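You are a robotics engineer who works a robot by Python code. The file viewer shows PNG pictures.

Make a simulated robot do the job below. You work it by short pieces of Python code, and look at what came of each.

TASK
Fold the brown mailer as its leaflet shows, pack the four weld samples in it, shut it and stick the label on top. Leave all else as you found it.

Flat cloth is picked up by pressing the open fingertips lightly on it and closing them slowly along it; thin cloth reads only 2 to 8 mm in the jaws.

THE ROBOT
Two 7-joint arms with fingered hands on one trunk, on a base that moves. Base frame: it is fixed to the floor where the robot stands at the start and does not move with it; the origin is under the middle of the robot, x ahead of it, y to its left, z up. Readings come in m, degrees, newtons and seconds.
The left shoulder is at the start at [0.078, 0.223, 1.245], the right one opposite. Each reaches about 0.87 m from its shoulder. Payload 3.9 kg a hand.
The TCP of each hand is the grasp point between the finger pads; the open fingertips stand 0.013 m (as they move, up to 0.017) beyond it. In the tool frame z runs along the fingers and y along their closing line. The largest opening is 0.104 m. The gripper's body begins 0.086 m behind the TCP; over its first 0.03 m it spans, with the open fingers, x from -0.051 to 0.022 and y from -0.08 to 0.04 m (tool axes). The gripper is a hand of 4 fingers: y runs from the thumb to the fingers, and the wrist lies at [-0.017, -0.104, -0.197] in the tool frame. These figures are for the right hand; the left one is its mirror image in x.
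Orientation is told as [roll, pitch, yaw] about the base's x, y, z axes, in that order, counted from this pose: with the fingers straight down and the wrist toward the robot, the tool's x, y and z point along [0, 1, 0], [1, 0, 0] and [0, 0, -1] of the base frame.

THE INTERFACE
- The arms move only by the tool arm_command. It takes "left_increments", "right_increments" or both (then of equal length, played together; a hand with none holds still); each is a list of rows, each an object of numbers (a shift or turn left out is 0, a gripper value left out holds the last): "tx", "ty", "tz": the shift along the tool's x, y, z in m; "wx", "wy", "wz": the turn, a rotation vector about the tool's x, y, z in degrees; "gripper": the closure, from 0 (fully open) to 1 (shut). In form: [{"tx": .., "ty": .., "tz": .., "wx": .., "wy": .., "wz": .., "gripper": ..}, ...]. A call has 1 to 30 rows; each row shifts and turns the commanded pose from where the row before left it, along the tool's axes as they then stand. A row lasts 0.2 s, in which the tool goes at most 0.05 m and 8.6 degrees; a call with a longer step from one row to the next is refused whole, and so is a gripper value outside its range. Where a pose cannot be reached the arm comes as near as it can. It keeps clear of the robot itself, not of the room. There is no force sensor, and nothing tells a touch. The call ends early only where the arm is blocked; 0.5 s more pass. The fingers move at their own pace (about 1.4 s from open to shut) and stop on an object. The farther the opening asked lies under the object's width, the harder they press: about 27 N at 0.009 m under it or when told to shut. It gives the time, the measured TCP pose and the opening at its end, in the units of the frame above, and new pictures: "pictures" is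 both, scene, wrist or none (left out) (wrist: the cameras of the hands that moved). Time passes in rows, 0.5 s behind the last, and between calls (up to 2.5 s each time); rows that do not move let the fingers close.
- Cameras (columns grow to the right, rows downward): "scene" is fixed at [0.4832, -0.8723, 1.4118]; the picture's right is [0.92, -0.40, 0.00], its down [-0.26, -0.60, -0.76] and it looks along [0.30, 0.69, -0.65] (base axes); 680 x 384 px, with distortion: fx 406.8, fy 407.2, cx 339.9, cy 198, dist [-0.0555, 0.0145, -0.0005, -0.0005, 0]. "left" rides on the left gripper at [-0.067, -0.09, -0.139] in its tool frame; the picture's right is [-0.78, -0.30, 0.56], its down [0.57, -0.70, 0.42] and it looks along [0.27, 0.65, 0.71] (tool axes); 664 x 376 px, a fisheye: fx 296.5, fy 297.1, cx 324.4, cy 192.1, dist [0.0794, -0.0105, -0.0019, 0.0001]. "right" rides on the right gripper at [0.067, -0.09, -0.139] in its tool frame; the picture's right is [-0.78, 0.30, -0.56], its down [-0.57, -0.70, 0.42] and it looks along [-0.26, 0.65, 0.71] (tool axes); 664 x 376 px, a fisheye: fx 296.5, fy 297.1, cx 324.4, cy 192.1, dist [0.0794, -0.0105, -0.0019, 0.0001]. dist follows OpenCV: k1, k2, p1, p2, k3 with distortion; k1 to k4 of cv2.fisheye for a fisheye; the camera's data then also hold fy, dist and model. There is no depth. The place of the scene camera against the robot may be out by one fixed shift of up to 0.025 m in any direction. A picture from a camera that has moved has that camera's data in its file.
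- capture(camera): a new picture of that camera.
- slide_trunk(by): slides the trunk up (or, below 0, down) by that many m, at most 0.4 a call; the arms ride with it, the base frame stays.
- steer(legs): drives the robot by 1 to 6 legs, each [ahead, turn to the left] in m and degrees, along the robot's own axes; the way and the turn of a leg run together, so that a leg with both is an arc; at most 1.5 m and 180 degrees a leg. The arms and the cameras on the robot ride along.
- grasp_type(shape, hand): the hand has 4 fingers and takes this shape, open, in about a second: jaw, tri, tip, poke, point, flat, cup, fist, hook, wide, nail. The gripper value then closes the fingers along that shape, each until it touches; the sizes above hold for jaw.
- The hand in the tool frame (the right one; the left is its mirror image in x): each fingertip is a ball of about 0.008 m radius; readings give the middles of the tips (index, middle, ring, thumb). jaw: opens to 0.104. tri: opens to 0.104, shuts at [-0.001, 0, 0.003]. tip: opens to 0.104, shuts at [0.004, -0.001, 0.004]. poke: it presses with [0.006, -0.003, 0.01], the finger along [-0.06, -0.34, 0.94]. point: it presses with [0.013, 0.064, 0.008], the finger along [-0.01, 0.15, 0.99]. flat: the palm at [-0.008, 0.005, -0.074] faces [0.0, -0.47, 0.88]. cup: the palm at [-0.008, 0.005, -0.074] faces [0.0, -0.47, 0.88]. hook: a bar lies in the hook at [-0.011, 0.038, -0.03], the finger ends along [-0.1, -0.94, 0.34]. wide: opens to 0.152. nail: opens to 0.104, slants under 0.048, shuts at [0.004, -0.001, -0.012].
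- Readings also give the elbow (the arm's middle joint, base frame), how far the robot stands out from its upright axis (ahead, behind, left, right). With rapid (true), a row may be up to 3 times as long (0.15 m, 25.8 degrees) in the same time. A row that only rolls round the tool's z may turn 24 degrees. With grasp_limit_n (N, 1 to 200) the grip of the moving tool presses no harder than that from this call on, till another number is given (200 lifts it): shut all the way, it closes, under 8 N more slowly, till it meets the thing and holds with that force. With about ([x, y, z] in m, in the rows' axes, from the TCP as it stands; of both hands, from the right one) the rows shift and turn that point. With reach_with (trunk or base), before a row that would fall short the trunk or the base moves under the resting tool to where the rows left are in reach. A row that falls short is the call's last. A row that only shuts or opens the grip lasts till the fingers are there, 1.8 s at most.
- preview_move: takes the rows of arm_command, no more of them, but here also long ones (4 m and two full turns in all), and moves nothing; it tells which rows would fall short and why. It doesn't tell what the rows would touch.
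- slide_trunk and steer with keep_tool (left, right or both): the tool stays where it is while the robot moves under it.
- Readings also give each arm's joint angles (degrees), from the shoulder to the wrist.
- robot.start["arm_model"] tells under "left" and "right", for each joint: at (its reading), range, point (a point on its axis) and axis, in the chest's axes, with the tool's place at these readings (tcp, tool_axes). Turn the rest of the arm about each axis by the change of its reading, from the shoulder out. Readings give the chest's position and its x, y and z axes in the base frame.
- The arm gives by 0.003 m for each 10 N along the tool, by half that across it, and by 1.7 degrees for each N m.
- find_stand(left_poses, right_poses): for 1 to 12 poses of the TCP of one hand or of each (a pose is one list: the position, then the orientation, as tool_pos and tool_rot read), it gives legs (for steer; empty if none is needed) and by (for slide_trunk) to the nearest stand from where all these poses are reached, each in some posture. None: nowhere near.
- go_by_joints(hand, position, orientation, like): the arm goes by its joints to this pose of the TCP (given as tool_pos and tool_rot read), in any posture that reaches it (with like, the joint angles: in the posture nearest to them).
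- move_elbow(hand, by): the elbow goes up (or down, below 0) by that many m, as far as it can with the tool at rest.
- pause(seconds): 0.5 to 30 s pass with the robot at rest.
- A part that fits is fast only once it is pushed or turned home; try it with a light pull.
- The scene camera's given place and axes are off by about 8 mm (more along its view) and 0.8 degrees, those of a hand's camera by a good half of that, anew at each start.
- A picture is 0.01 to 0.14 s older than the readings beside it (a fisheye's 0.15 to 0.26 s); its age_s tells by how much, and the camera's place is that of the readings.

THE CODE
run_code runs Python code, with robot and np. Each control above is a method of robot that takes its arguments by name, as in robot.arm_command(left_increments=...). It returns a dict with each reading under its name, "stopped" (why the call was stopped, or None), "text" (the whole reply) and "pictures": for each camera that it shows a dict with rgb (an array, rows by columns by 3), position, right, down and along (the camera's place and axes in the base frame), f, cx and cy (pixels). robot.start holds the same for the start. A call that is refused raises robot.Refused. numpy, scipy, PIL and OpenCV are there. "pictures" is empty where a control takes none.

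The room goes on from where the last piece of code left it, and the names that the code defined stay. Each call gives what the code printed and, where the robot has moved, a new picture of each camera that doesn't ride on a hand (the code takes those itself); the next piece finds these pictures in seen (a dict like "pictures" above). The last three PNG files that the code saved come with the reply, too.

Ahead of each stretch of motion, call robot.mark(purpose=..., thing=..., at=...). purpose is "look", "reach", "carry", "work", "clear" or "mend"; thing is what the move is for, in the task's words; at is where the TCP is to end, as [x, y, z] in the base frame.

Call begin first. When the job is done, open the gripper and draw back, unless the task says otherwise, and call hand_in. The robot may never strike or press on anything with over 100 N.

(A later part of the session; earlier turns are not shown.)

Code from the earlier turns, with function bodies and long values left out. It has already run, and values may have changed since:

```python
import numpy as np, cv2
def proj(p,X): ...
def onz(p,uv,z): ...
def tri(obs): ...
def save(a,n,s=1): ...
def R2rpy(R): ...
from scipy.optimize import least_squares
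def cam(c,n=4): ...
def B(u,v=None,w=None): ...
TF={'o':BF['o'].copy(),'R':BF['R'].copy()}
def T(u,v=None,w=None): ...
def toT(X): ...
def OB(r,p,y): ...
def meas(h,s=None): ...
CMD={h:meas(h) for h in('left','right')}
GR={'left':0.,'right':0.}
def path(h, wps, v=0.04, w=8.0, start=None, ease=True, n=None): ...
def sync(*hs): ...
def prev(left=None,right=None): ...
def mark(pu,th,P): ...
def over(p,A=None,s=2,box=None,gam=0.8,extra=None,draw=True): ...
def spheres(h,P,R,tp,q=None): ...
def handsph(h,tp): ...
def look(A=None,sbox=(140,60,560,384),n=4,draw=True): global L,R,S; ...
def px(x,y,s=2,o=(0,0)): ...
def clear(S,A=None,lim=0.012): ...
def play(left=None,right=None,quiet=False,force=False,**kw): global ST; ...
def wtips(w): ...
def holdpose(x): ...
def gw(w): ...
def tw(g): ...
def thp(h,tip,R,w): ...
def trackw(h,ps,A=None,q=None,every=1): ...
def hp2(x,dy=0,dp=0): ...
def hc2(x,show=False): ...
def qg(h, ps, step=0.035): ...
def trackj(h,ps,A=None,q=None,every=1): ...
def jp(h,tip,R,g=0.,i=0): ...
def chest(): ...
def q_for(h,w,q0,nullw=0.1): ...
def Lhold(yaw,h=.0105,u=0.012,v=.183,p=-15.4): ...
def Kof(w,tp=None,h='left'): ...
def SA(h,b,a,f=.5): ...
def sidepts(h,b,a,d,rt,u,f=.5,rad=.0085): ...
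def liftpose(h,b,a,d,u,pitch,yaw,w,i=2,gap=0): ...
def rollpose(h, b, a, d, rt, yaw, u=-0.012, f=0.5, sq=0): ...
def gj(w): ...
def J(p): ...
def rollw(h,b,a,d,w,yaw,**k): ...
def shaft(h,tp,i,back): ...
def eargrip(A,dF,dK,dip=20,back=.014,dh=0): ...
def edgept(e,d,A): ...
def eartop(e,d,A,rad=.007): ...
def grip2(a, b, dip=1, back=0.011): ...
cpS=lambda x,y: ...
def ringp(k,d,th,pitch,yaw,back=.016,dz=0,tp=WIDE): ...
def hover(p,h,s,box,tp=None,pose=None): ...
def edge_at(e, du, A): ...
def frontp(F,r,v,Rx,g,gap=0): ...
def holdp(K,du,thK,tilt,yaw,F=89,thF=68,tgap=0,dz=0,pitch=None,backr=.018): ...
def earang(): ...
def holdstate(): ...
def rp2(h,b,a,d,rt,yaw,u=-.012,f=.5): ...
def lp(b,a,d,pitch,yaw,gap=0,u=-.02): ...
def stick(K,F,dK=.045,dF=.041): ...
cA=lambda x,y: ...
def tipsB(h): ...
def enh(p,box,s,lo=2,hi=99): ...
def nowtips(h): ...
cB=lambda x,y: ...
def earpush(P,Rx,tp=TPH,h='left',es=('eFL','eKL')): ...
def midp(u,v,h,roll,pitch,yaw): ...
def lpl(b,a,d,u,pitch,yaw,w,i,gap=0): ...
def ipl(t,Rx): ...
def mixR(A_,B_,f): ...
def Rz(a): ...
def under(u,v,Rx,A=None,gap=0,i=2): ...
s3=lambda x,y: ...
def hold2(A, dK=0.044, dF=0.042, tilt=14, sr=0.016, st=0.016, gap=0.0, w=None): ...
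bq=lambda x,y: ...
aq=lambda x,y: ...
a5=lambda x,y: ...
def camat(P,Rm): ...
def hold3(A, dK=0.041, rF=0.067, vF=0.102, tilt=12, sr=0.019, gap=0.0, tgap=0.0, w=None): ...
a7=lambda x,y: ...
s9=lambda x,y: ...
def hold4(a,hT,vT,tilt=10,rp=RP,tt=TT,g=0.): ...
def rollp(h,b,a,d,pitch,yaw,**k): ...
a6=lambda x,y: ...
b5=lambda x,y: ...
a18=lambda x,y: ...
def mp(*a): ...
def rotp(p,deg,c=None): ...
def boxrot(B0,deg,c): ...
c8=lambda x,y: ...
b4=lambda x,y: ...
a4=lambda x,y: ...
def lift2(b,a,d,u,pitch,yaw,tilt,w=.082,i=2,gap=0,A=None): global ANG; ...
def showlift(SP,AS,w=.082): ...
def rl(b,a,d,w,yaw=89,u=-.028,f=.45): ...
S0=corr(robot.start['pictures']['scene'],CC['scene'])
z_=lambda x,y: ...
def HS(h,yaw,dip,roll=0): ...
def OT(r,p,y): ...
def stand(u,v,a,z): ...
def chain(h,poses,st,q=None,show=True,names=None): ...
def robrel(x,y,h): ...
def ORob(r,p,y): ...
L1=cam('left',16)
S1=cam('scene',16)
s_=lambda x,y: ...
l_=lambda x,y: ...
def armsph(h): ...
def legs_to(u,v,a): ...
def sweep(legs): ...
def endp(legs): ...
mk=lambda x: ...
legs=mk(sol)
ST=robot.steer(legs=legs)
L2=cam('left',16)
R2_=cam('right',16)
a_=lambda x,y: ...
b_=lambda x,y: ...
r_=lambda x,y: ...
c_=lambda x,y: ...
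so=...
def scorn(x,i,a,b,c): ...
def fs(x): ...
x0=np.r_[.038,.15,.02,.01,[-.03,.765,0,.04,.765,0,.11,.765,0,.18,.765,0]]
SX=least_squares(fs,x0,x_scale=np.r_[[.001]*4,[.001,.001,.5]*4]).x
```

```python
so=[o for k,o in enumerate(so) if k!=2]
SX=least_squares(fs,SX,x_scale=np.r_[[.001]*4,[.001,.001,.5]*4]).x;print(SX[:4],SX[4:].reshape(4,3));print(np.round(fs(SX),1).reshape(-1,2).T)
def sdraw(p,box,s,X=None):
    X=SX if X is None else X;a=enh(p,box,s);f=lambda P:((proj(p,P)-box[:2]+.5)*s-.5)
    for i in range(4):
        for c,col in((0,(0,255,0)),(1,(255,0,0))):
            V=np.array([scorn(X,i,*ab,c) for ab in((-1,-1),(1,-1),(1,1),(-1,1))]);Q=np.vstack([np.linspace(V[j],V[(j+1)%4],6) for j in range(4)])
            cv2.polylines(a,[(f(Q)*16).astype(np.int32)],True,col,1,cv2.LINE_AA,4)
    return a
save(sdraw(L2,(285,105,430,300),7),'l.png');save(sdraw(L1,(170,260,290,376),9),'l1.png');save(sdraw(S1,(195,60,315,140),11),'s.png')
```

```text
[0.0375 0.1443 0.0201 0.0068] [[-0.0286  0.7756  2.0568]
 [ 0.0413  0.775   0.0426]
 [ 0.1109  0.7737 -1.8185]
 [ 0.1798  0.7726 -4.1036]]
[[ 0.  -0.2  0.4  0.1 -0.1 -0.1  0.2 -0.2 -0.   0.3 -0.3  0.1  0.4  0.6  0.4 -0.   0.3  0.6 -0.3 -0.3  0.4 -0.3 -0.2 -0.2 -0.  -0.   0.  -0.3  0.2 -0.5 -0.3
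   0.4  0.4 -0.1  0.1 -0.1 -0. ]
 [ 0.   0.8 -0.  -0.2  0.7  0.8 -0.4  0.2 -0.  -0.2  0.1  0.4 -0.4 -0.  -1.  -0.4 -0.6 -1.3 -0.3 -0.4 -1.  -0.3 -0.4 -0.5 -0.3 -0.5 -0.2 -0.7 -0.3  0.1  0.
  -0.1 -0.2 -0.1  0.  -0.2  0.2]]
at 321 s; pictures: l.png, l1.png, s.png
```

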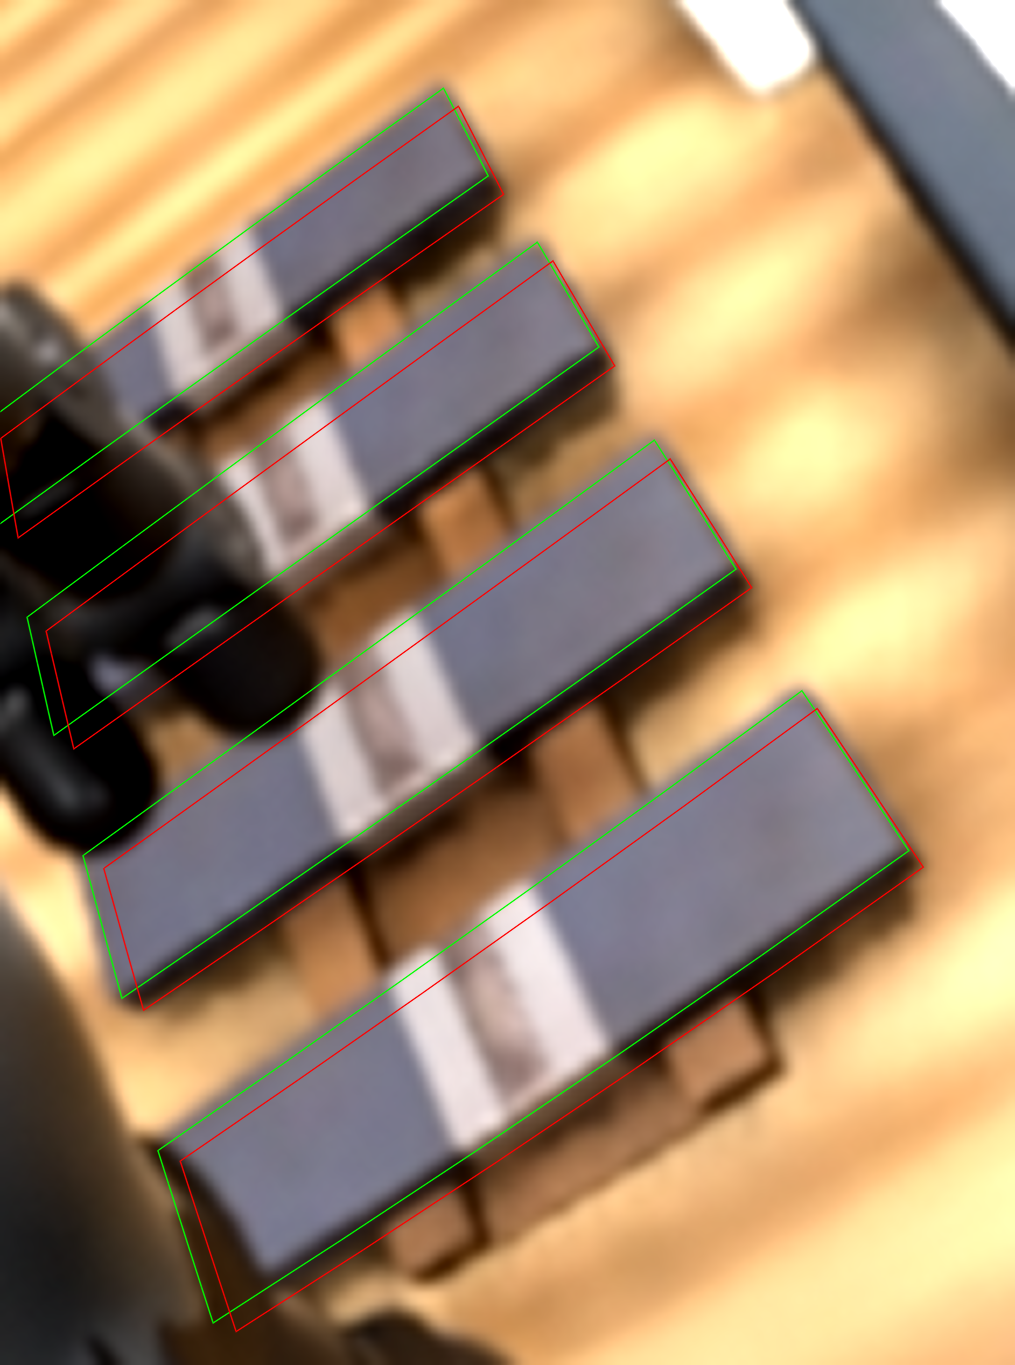

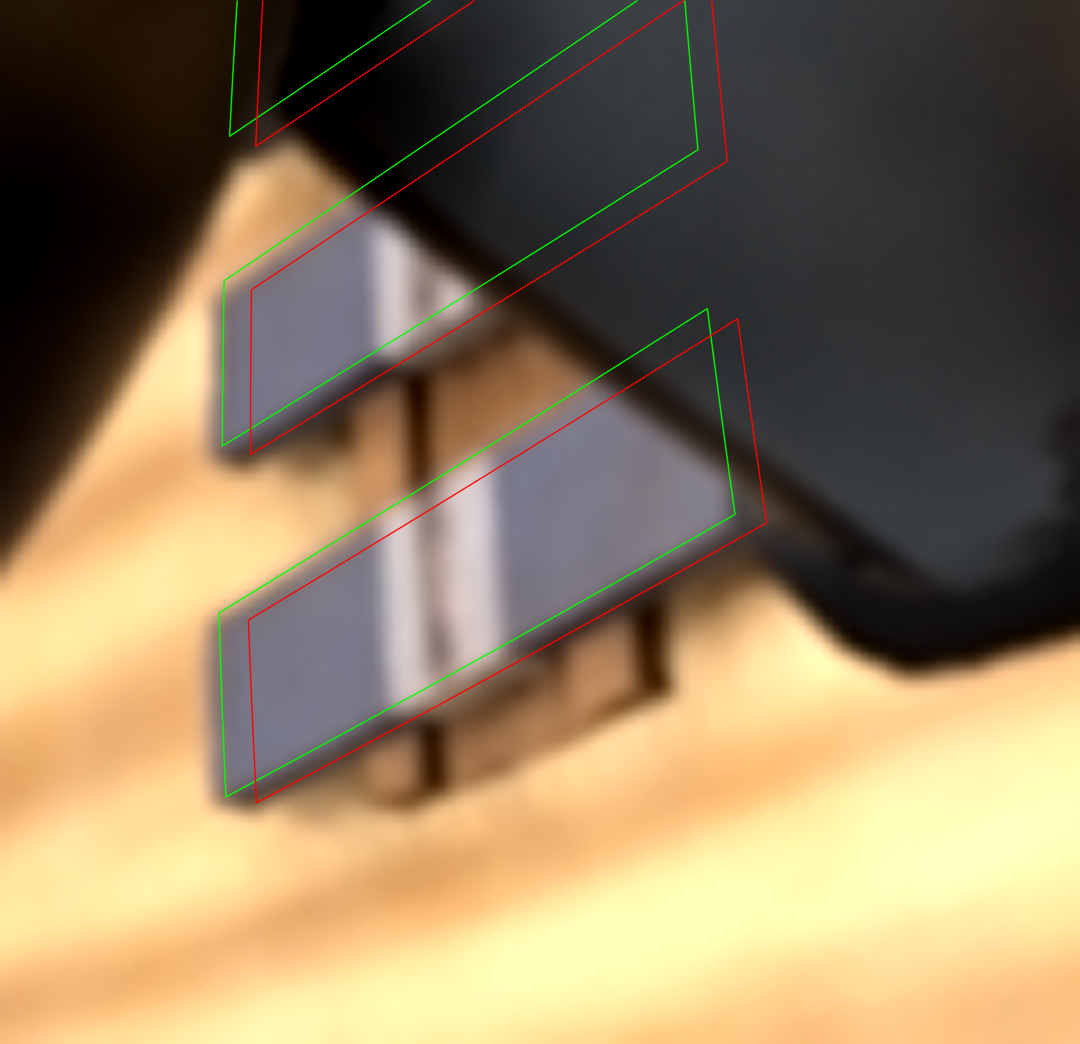

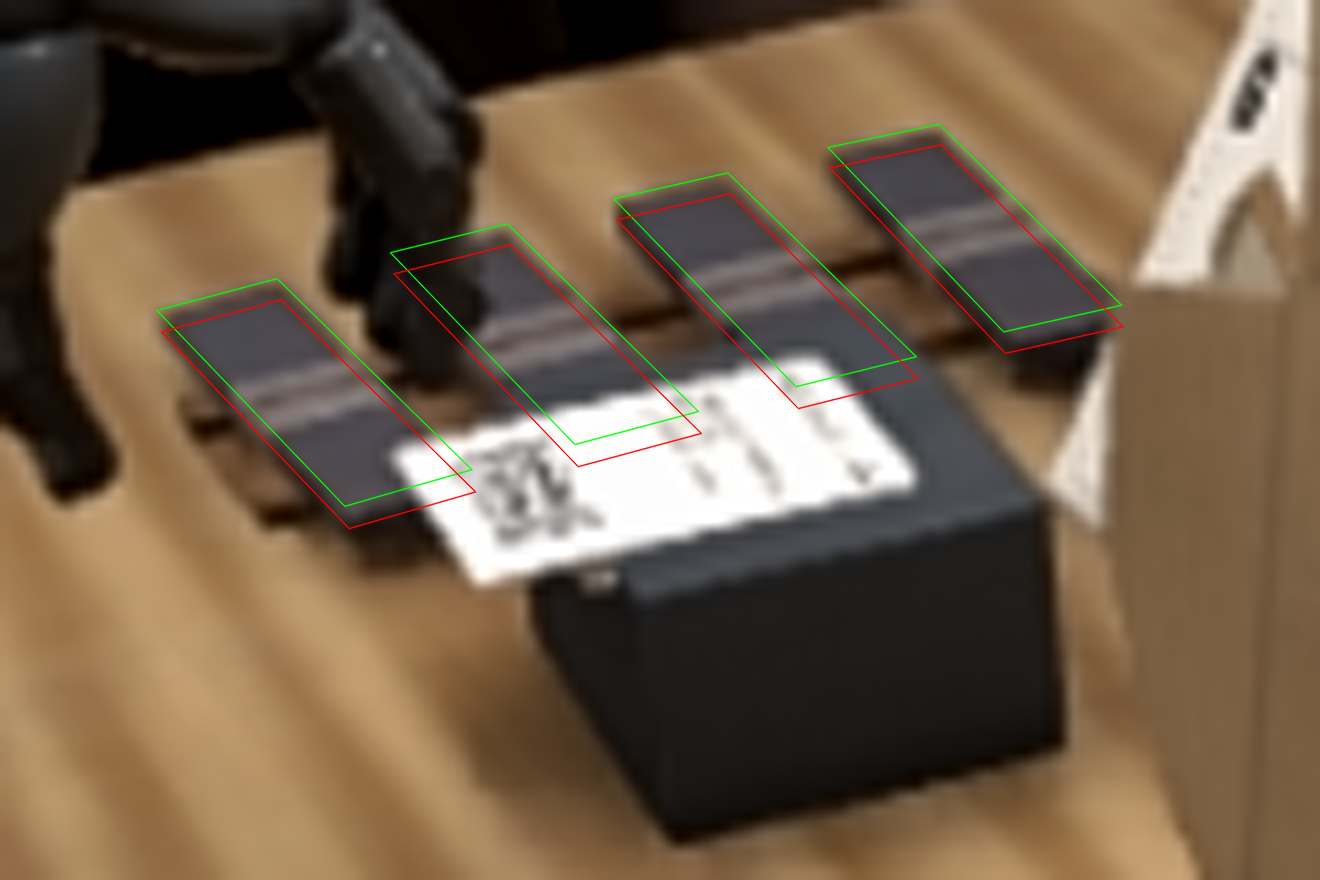

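```python
SP=SX[4:].reshape(4,3)
def gpose(i,h,pitch=0): return T(SP[i,0],SP[i,1]-.0015,h),OT(0,pitch,SP[i,2])
P,Rm=gpose(0,.045)
ps=qg('left',path('left',[(T(-.05,.766,.095),OT(0,-1,1.5),gw(.056),.035),(P,Rm,gw(.056),.025)],v=.035,w=5))
print([round(p[2],3) for p in ps],GR)
mark('reach','first weld sample',gpose(0,.0195)[0])
play(left=ps,grasp_limit_n=25)
def tipsT(h):
    P,Rm=meas(h);return np.array([toT(P+Rm@np.array(t)) for t in ST[h+'_fingertips']])
print(toT(meas('left')[0]),R2rpy(TF['R'].T@meas('left')[1]));print(tipsT('left'))
L3=cam('left',16);save(sdraw(L3,(240,120,480,340),5),'l.png')
```

```text
[0.592, 0.592, 0.592, 0.632, 0.632, 0.632, 0.632] {'left': 0.5921052631578947, 'right': 0.46153846153846145}
left B [0.016  0.5886 0.0457] err mm [-1.4  1.5  0.7] deg 0.1 w 0.0562 q [-3.6, 65.1, -2.9, 104.6, 50.7, -55.4, 23.1]
right B [-0.1709 -0.1619  0.1936] err mm [ 0.   0.  -0.1] deg 0.0 w 0.0589 q [-18.8, 57.0, 32.5, 136.0, 110.2, -82.2, -8.3]
[-0.03    0.7757  0.0457] [-0.1     0.      1.9588]
[[ 0.0067  0.767   0.0417]
 [ 0.0052  0.788   0.0416]
 [ 0.0045  0.8091  0.0448]
 [-0.0673  0.7747  0.0433]]
at 322 s; pictures: scene, l.png
```

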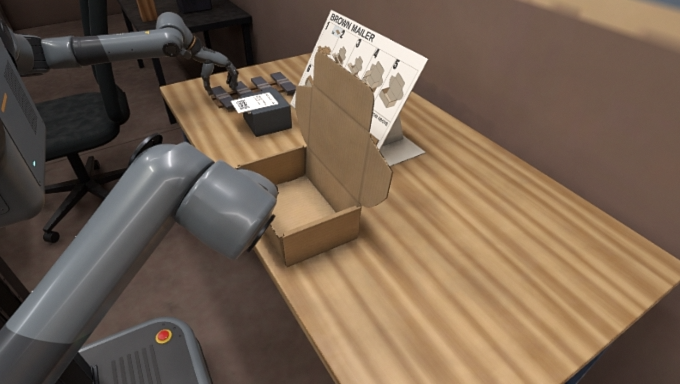

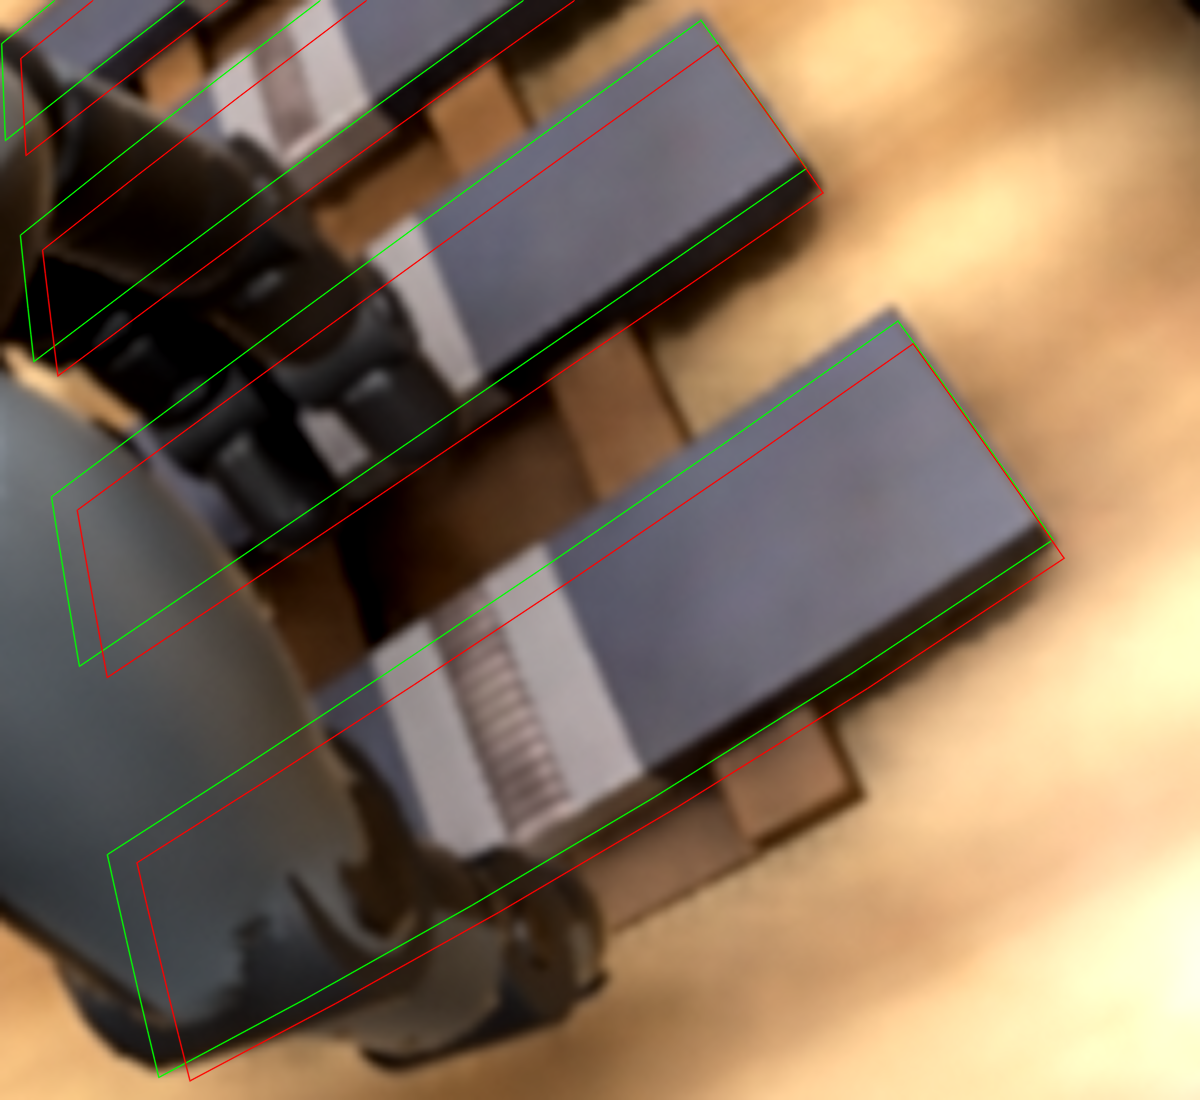

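```python
print(toT(L3['position']),L3.get('age_s'))
d_=lambda x,y:px(x,y,5,(240,120))
so3=[(L3,d_(1040,518),0,-1,-1,0),(L3,d_(1057,547),0,-1,-1,1),(L3,d_(893,303),0,1,-1,0),(L3,d_(803,160),1,-1,-1,0),(L3,d_(697,10),1,1,-1,0),(L3,d_(822,190),1,-1,-1,1)]
band=[(L3,d_(642,772),0,-1,-1),(L3,d_(540,540),0,1,-1),(L3,d_(372,655),0,1,1),(L3,d_(483,378),1,-1,-1),(L3,d_(415,217),1,1,-1),(L2,a_(612,1045),0,-1,-1),(L2,a_(527,880),0,1,-1),(L2,a_(457,1150),0,-1,1),(L2,a_(388,972),0,1,1),(L2,a_(477,745),1,-1,-1),(L2,a_(413,612),1,1,-1),(L2,a_(340,840),1,-1,1),
(L2,a_(368,505),2,-1,-1),(L2,a_(322,395),2,1,-1),(L2,a_(285,320),3,-1,-1),(L2,a_(247,228),3,1,-1),(L2,a_(182,400),3,-1,1),(L2,a_(150,305),3,1,1)]
for nm,use in(('all',lambda p:1 if p is L2 or p is L3 else .6),('left only',lambda p:1 if p is L2 or p is L3 else (.6 if p is L1 else .01))):
    def fs2(x):
        r=[]
        for p,uv,i,a,b,c in so+so3: r+=list((proj(p,scorn(x,i,a,b,c))[0]-uv)*use(p))
        for p,uv,i,a,b in band: r+=list(proj(p,scorn(x,i,a,b*x[16]/x[1],0))[0]-uv)
        return np.array(r)
    s=least_squares(fs2,np.r_[SX[:16],.03],x_scale=np.r_[[.001]*4,[.001,.001,.5]*4,.001]);print(nm,s.x[:4],s.x[16],'\n',s.x[4:16].reshape(4,3),np.sqrt(np.mean(s.fun**2)))
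SX2=s.x
save(sdraw(L3,(240,120,480,340),5,SX2),'l.png')
```

```text
[-0.1144  0.7042  0.1879] 0.223
all [0.0378 0.1469 0.0193 0.0082] 0.031197296301196314 
 [[-0.0252  0.7768  1.4476]
 [ 0.0434  0.776   0.1661]
 [ 0.1126  0.775  -1.8748]
 [ 0.1801  0.7742 -3.1849]] 0.5785080829811949
left only [0.0376 0.1465 0.0201 0.0083] 0.031122714664275946 
 [[-0.0255  0.7766  1.4351]
 [ 0.0428  0.7758  0.1368]
 [ 0.1121  0.7748 -2.1346]
 [ 0.1789  0.774  -2.7596]] 0.5220601620919558
at 322 s; pictures: l.png
```

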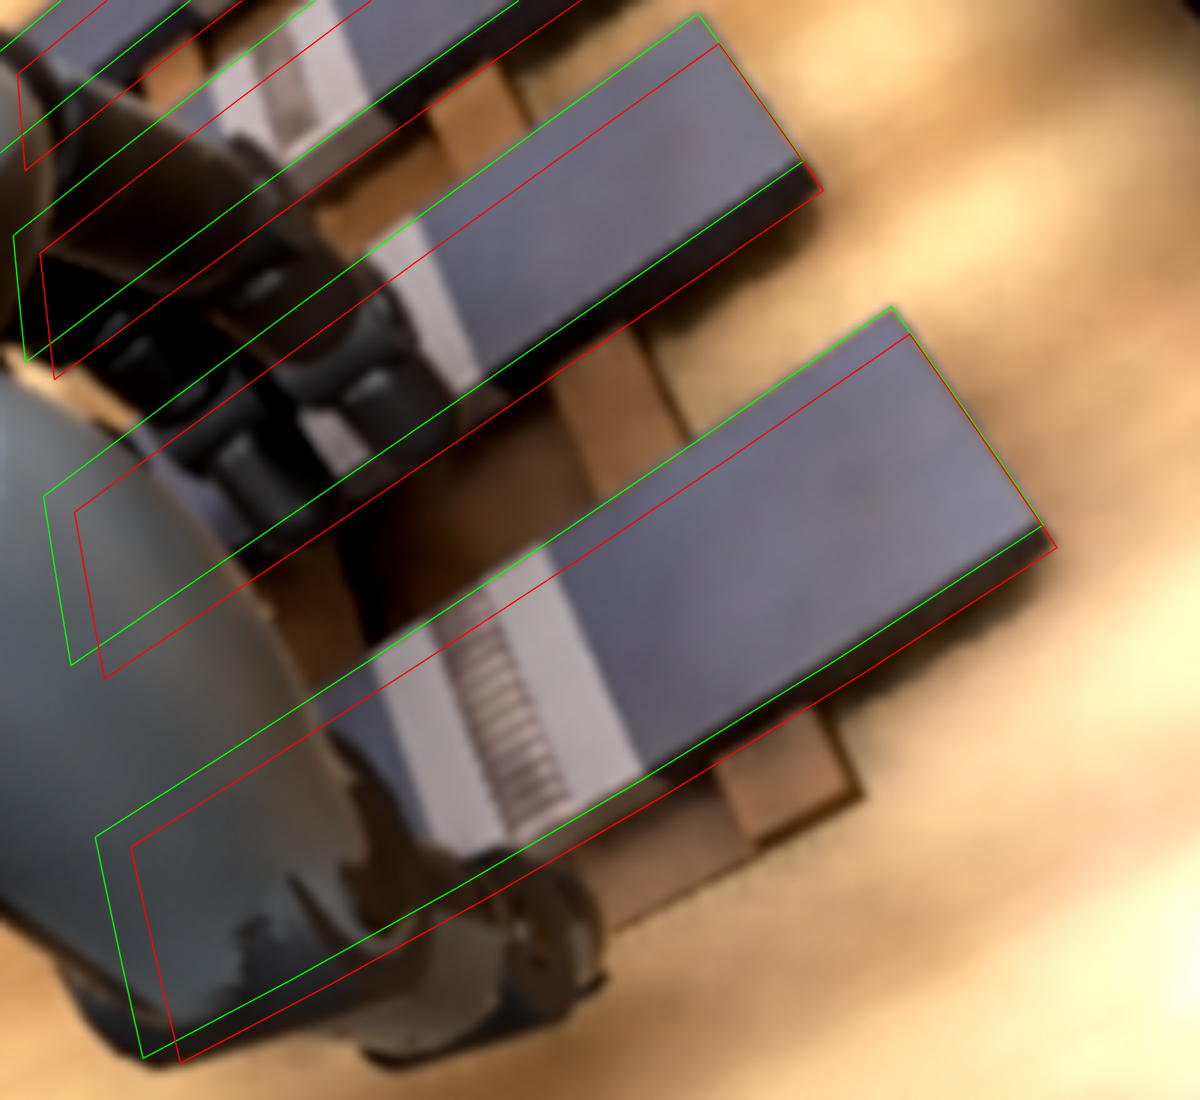

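```python
SX=SX2;SP=SX[4:16].reshape(4,3).copy();SP[:,0]=[-.0258,.0428,.1122,.1797]
EL=meas('left')[0]-CMD['left'][0]
P,Rm=gpose(0,.0195);P=P-EL*[1,1,1]
ps=path('left',[(P+[0,0,.012],Rm,None),(P,Rm,None)],v=.012,w=5)+[(P,Rm,1.0)]
play(left=ps)
print(toT(meas('left')[0]));print(tipsT('left'))
L=cam('left',8);save(sdraw(L,(240,120,480,340),5),'l.png')
```

```text
left B [0.0234 0.5874 0.019 ] err mm [1.8 0.7 0.2] deg 0.3 w 0.0284 q [-2.0, 62.8, -6.1, 101.3, 48.9, -52.7, 21.7]
right B [-0.1708 -0.1621  0.1936] err mm [ 0.1 -0.2 -0.1] deg 0.0 w 0.0589 q [-18.8, 57.0, 32.5, 136.0, 110.2, -82.2, -8.3]
[-0.0226  0.7741  0.019 ]
[[-0.0014  0.7653  0.0148]
 [-0.0009  0.7857  0.0149]
 [-0.0011  0.8057  0.0184]
 [-0.0496  0.7738  0.0156]]
at 325 s; pictures: scene, l.png
```

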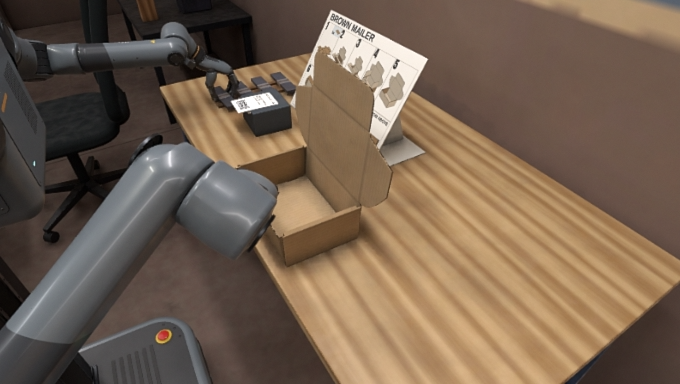

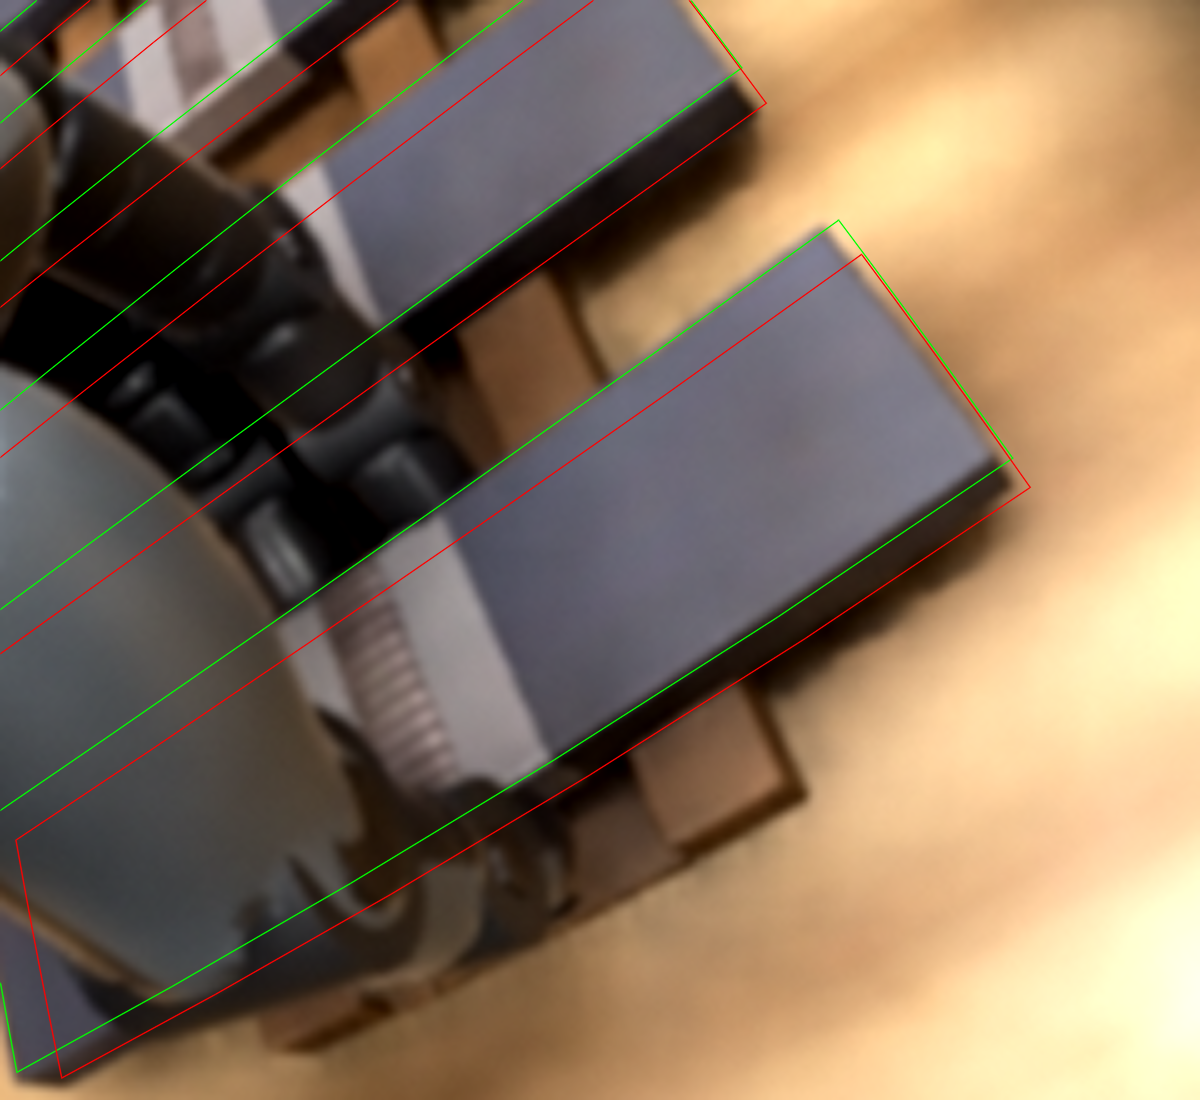

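```python
for u,pt in((.018,0),(.024,0),(.028,0),(.028,-4),(.032,-4),(-.028,0),(-.034,0),(-.034,3),(-.038,3)):
    for hh in(.016,.025):
        print(u,pt,hh,clear(spheres('left',B(u,0,hh),OB(0,pt,0),wtips(.046)),lim=.02))
print(np.round(handsph('left',wtips(.046)),3)[[2,3,4,5,6,7,15,16,17,18,39,40,41,42,43,44,47,48,49,50,51]])
```

```text
0.018 0 0.016 floor:2(#7) K:11(#16) table:4(#7)
0.018 0 0.025 floor:11(#7) K:11(#16) lid:18(#15) table:13(#7)
0.024 0 0.016 floor:2(#7) K:5(#16) lid:15(#14) table:4(#7)
0.024 0 0.025 floor:11(#7) K:5(#16) lid:12(#15) table:13(#7)
0.028 0 0.016 floor:2(#7) K:1(#16) lid:11(#14) table:4(#7)
0.028 0 0.025 floor:11(#7) K:1(#16) lid:9(#15) table:13(#7)
0.028 -4 0.016 floor:2(#46) K:4(#16) lid:15(#15) table:4(#46)
0.028 -4 0.025 floor:11(#46) K:4(#16) lid:11(#15) table:13(#46)
0.032 -4 0.016 floor:2(#46) K:0(#16) lid:12(#15) table:4(#46)
0.032 -4 0.025 floor:11(#46) K:0(#16) lid:7(#15) table:13(#46)
-0.028 0 0.016 floor:2(#7) F:6(#42) table:4(#7)
-0.028 0 0.025 floor:11(#7) F:6(#42) table:13(#7)
-0.034 0 0.016 floor:2(#7) F:0(#42) table:4(#7)
-0.034 0 0.025 floor:11(#7) F:0(#42) table:13(#7)
-0.034 3 0.016 floor:0(#7) F:2(#42) table:2(#7)
-0.034 3 0.025 floor:9(#7) F:3(#42) table:11(#7)
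-0.038 3 0.016 floor:0(#7) F:-2(#42) table:2(#7)
-0.038 3 0.025 floor:9(#7) F:-1(#42) table:11(#7)
[[-0.01   0.039 -0.048  0.01 ]
 [-0.01   0.043 -0.035  0.01 ]
 [-0.01   0.04  -0.025  0.01 ]
 [-0.01   0.037 -0.016  0.009]
 [-0.009  0.034 -0.006  0.008]
 [-0.009  0.031  0.004  0.008]
 [ 0.012  0.041 -0.051  0.01 ]
 [ 0.012  0.046 -0.037  0.01 ]
 [ 0.011  0.042 -0.027  0.01 ]
 [ 0.011  0.038 -0.017  0.009]
 [ 0.008 -0.026 -0.088  0.018]
 [ 0.007 -0.03  -0.073  0.017]
 [ 0.005 -0.034 -0.058  0.015]
 [ 0.004 -0.037 -0.043  0.014]
 [ 0.003 -0.036 -0.032  0.012]
 [ 0.002 -0.034 -0.02   0.01 ]
 [ 0.017 -0.062 -0.14   0.038]
 [ 0.017 -0.083 -0.168  0.042]
 [ 0.017 -0.104 -0.197  0.048]
 [-0.07  -0.096 -0.146  0.02 ]
 [-0.045 -0.08  -0.143  0.012]]
at 325 s; pictures: none, as the robot has not moved
```

```python
def carry(i,hend):
    P0,R0=CMD['left'];t0=toT(P0)
    wp=[(T(t0[0],t0[1],.05),R0,None,.016),(T(min(t0[0],.02)-.015 if i else t0[0]-.01,t0[1]-.02,.12),OT(0,-3,0),None,.035),(T(-.06,.60,.15),OT(0,-4,-1),None,.045),(B(-.005,.10,.145),OB(0,-3,0),None,.045),(B(.003,.012,.118),OB(0,-1,0),None,.035),(B(.005,0,hend),OB(0,0,0),None,.025)]
    return path('left',wp,v=.04,w=6)
ps=carry(0,.06);trackw('left',[(p[0],p[1],gw(.036)) for p in ps],every=2);prev(left=ps)
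```

```text
0 [[0.048, 0.58, 0.019], [0.045, 0.62, 0.023], [-0.005, 0.585, 0.021]] [ -2.  64.  -6. 102.  49. -53.  22.] e0.000 m41 table:11(#7)
2 [[0.048, 0.579, 0.053], [0.045, 0.62, 0.057], [-0.005, 0.584, 0.055]] [ -3.  67.  -3. 105.  52. -55.  23.] e0.000 m38 
4 [[0.039, 0.56, 0.116], [0.037, 0.6, 0.12], [-0.014, 0.566, 0.115]] [ -8.  71.   5. 114.  55. -58.  27.] e0.000 m30 
6 [[0.029, 0.497, 0.138], [0.027, 0.537, 0.142], [-0.024, 0.503, 0.137]] [ -8.  73.   3. 124.  51. -62.  37.] e0.000 m20 
8 [[0.021, 0.405, 0.148], [0.02, 0.446, 0.152], [-0.032, 0.412, 0.146]] [  2.  74. -10. 133.  42. -68.  52.] e0.000 m10 
10 [[0.019, 0.324, 0.147], [0.018, 0.364, 0.151], [-0.034, 0.331, 0.146]] [ 19.  69. -28. 136.  35. -77.  62.] e0.000 m7 
12 [[0.018, 0.239, 0.146], [0.017, 0.28, 0.15], [-0.034, 0.247, 0.145]] [ 34.  59. -44. 135.  29. -87.  70.] e0.000 m9 
14 [[0.019, 0.158, 0.145], [0.019, 0.199, 0.149], [-0.034, 0.167, 0.143]] [ 47.  49. -57. 129.  28. -93.  79.] e0.000 m14 
16 [[0.021, 0.086, 0.142], [0.021, 0.127, 0.146], [-0.031, 0.095, 0.141]] [ 59.  40. -66. 121.  30. -94.  86.] e0.000 m20 
18 [[0.027, 0.018, 0.125], [0.027, 0.058, 0.129], [-0.025, 0.026, 0.125]] [ 69.  30. -74. 110.  34. -92.  93.] e0.000 m23 
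20 [[0.03, -0.004, 0.094], [0.03, 0.036, 0.098], [-0.022, 0.004, 0.095]] [ 72.  26. -80. 104.  36. -87.  96.] e0.000 m27 
22 [[0.031, -0.009, 0.056], [0.031, 0.032, 0.06], [-0.022, 0.0, 0.058]] [ 70.  24. -84. 100.  34. -83.  98.] e0.000 m31 
23 rows: every row is in reach
left fingertips at the last pose, as now bent (base frame): [[0.69, -0.247, 0.836], [0.689, -0.227, 0.836], [0.686, -0.207, 0.84], [0.641, -0.244, 0.837]]
at 325 s; pictures: scene
```

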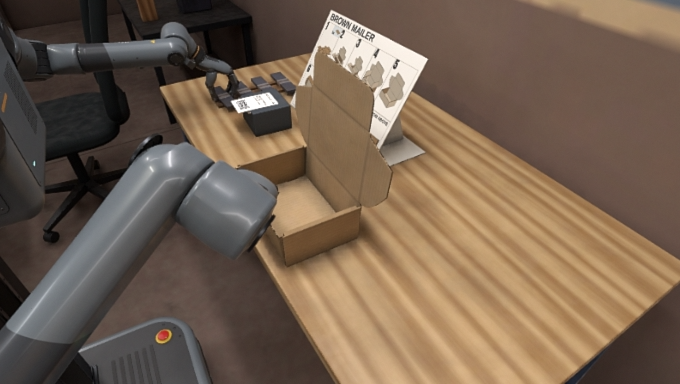

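```python
mark('carry','first weld sample',B(.005,0,.016))
play(left=ps[:3])
print(tipsT('left'))
L=cam('left',4);save(sdraw(L,(200,60,560,376),3),'l.png')
```

```text
left B [0.0229 0.5869 0.0571] err mm [1.6 0.7 0. ] deg 0.4 w 0.0272 q [-2.3, 65.8, -2.5, 104.4, 52.3, -56.5, 22.4]
right B [-0.1704 -0.1615  0.1937] err mm [0.5 0.3 0. ] deg 0.0 w 0.0589 q [-18.8, 57.0, 32.5, 136.0, 110.2, -82.2, -8.3]
[[-0.0019  0.7649  0.0529]
 [-0.0014  0.7853  0.0529]
 [-0.0027  0.8046  0.057 ]
 [-0.0501  0.7733  0.0538]]
at 326 s; pictures: scene, l.png
```

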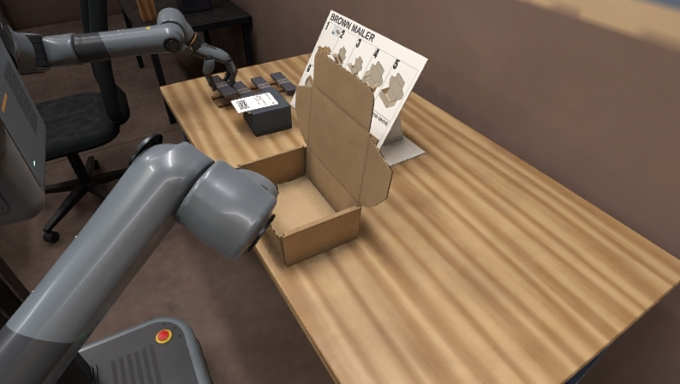

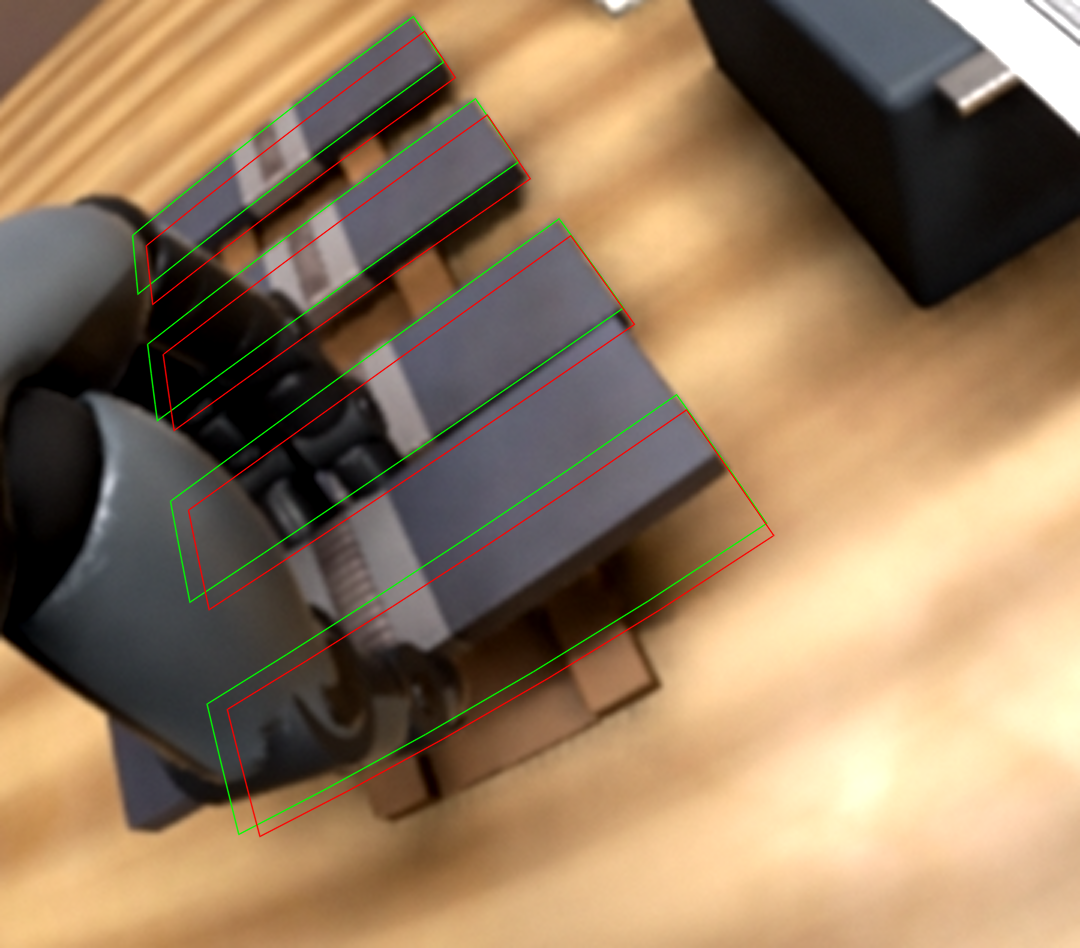

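```python
play(left=ps[3:])
print(tipsB('left'))
look()
```

```text
left B [0.0041 0.0024 0.0607] err mm [-0.9  2.4  0.7] deg 0.3 w 0.0269 q [50.5, 15.0, -65.6, 97.2, 15.6, -91.6, 79.6]
right B [-0.1725 -0.1613  0.1942] err mm [-1.6  0.6  0.5] deg 0.2 w 0.0589 q [-18.8, 57.0, 32.5, 136.0, 110.2, -82.2, -8.4]
[[ 0.0251 -0.007   0.0564]
 [ 0.0261  0.0134  0.0565]
 [ 0.0253  0.0327  0.0606]
 [-0.0229  0.0028  0.0574]]
at 332 s; pictures: scene, l.png, r.png, s.png
```

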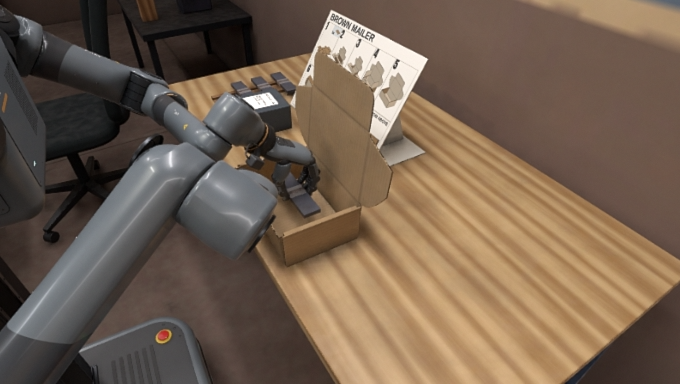

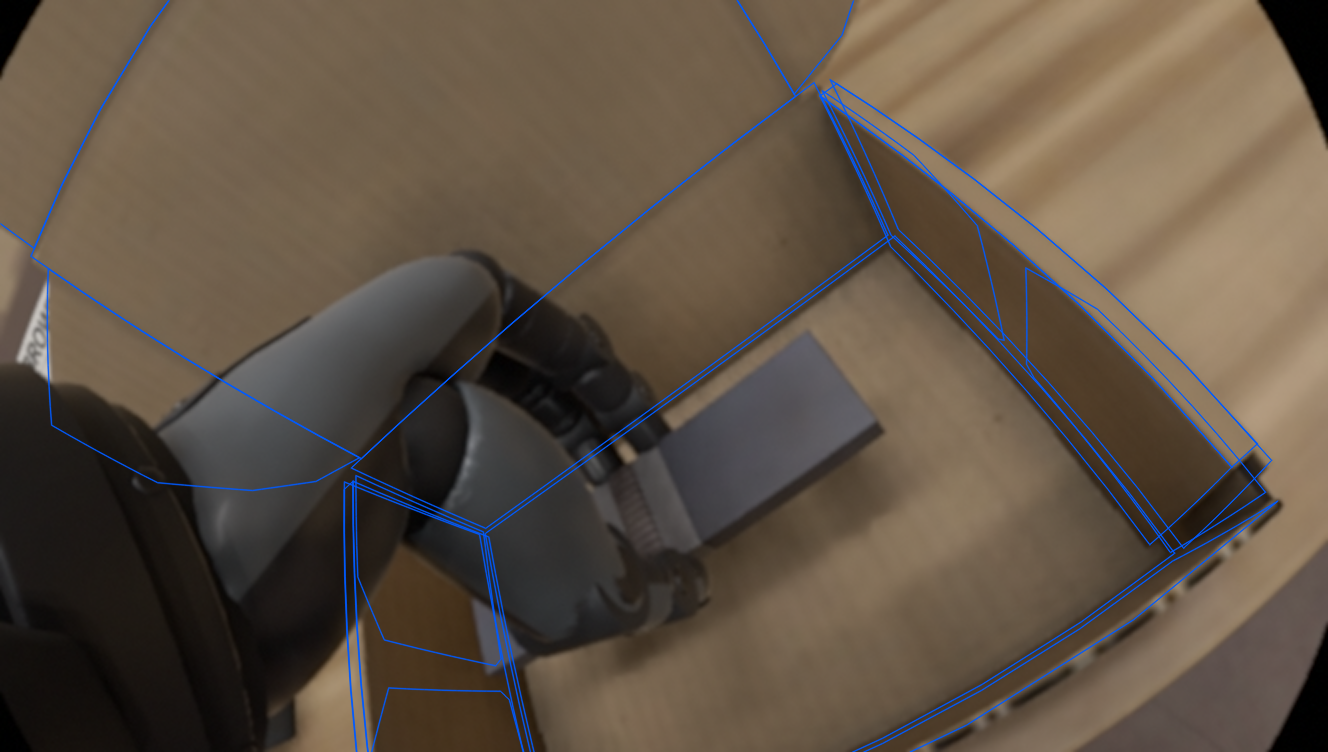

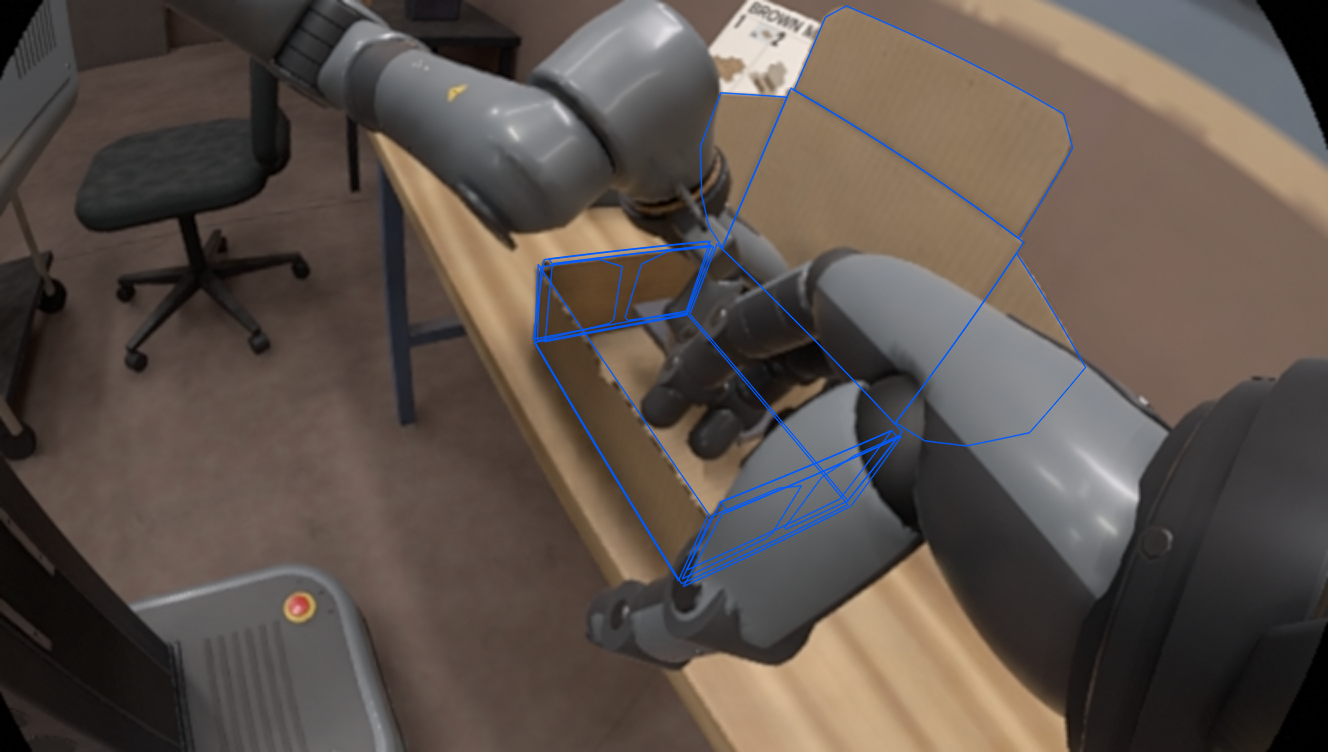

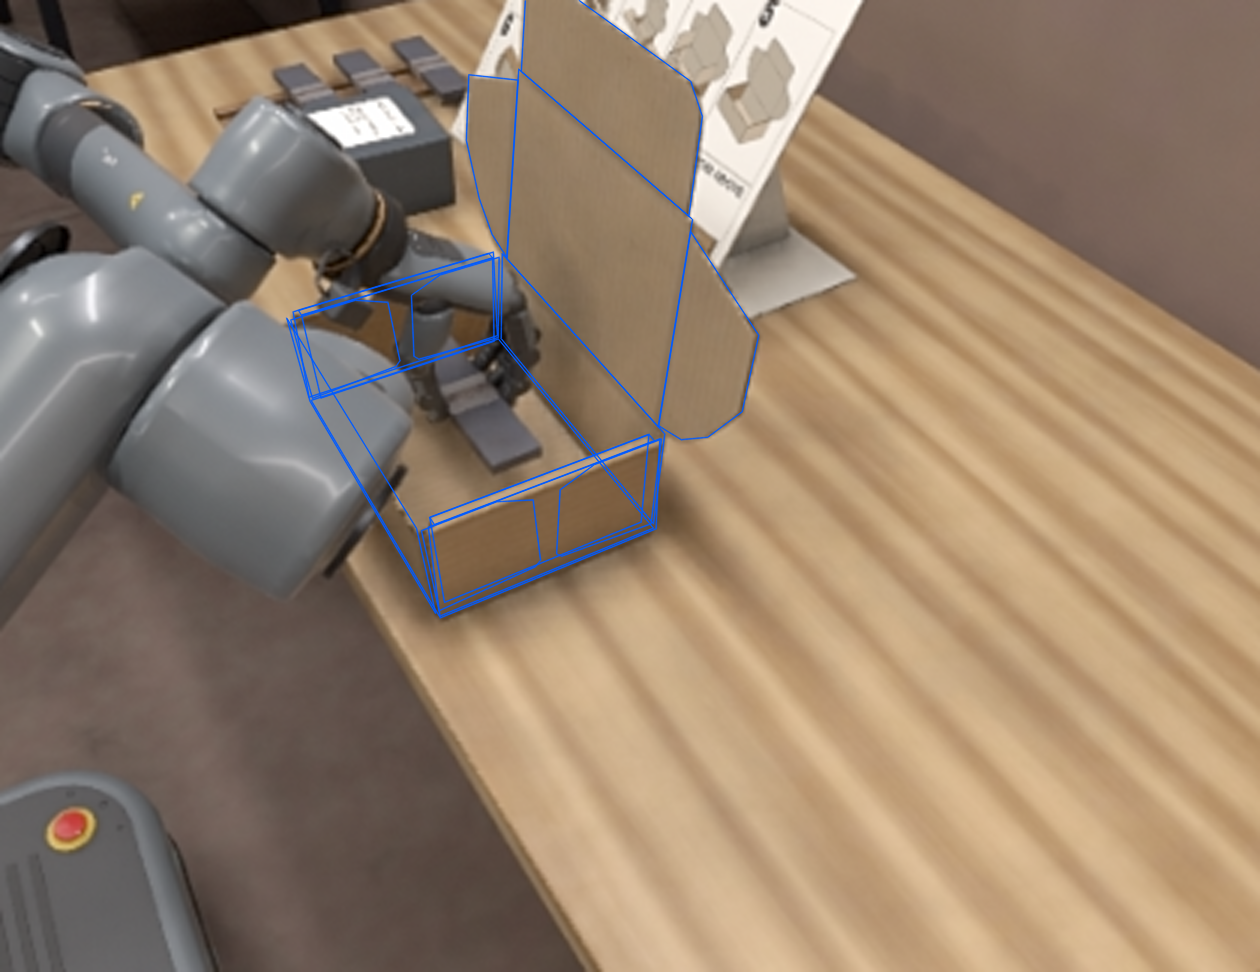

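```python
Pp=B(.005,-.002,.0135);Rp=OB(0,0,0)
ps=path('left',[(Pp+[0,0,.014],Rp,None,.02),(Pp,Rp,None,.008)],v=.02,w=5)+[(Pp,Rp,gw(.052))]
play(left=ps)
print(tipsB('left'))
L=cam('left',8);save(over(L,draw=False),'l.png')
```

```text
left B [ 0.0062 -0.0001  0.0161] err mm [1.2 1.9 2.6] deg 0.4 w 0.0506 q [48.3, 14.4, -69.2, 92.5, 13.1, -86.0, 81.5]
right B [-0.1727 -0.162   0.1948] err mm [-1.8 -0.2  1.1] deg 0.0 w 0.0589 q [-18.8, 57.0, 32.5, 136.0, 110.1, -82.2, -8.4]
[[ 0.0402 -0.0107  0.012 ]
 [ 0.0412  0.0108  0.0123]
 [ 0.0406  0.0313  0.0157]
 [-0.0245 -0.0001  0.0143]]
at 334 s; pictures: scene, l.png
```

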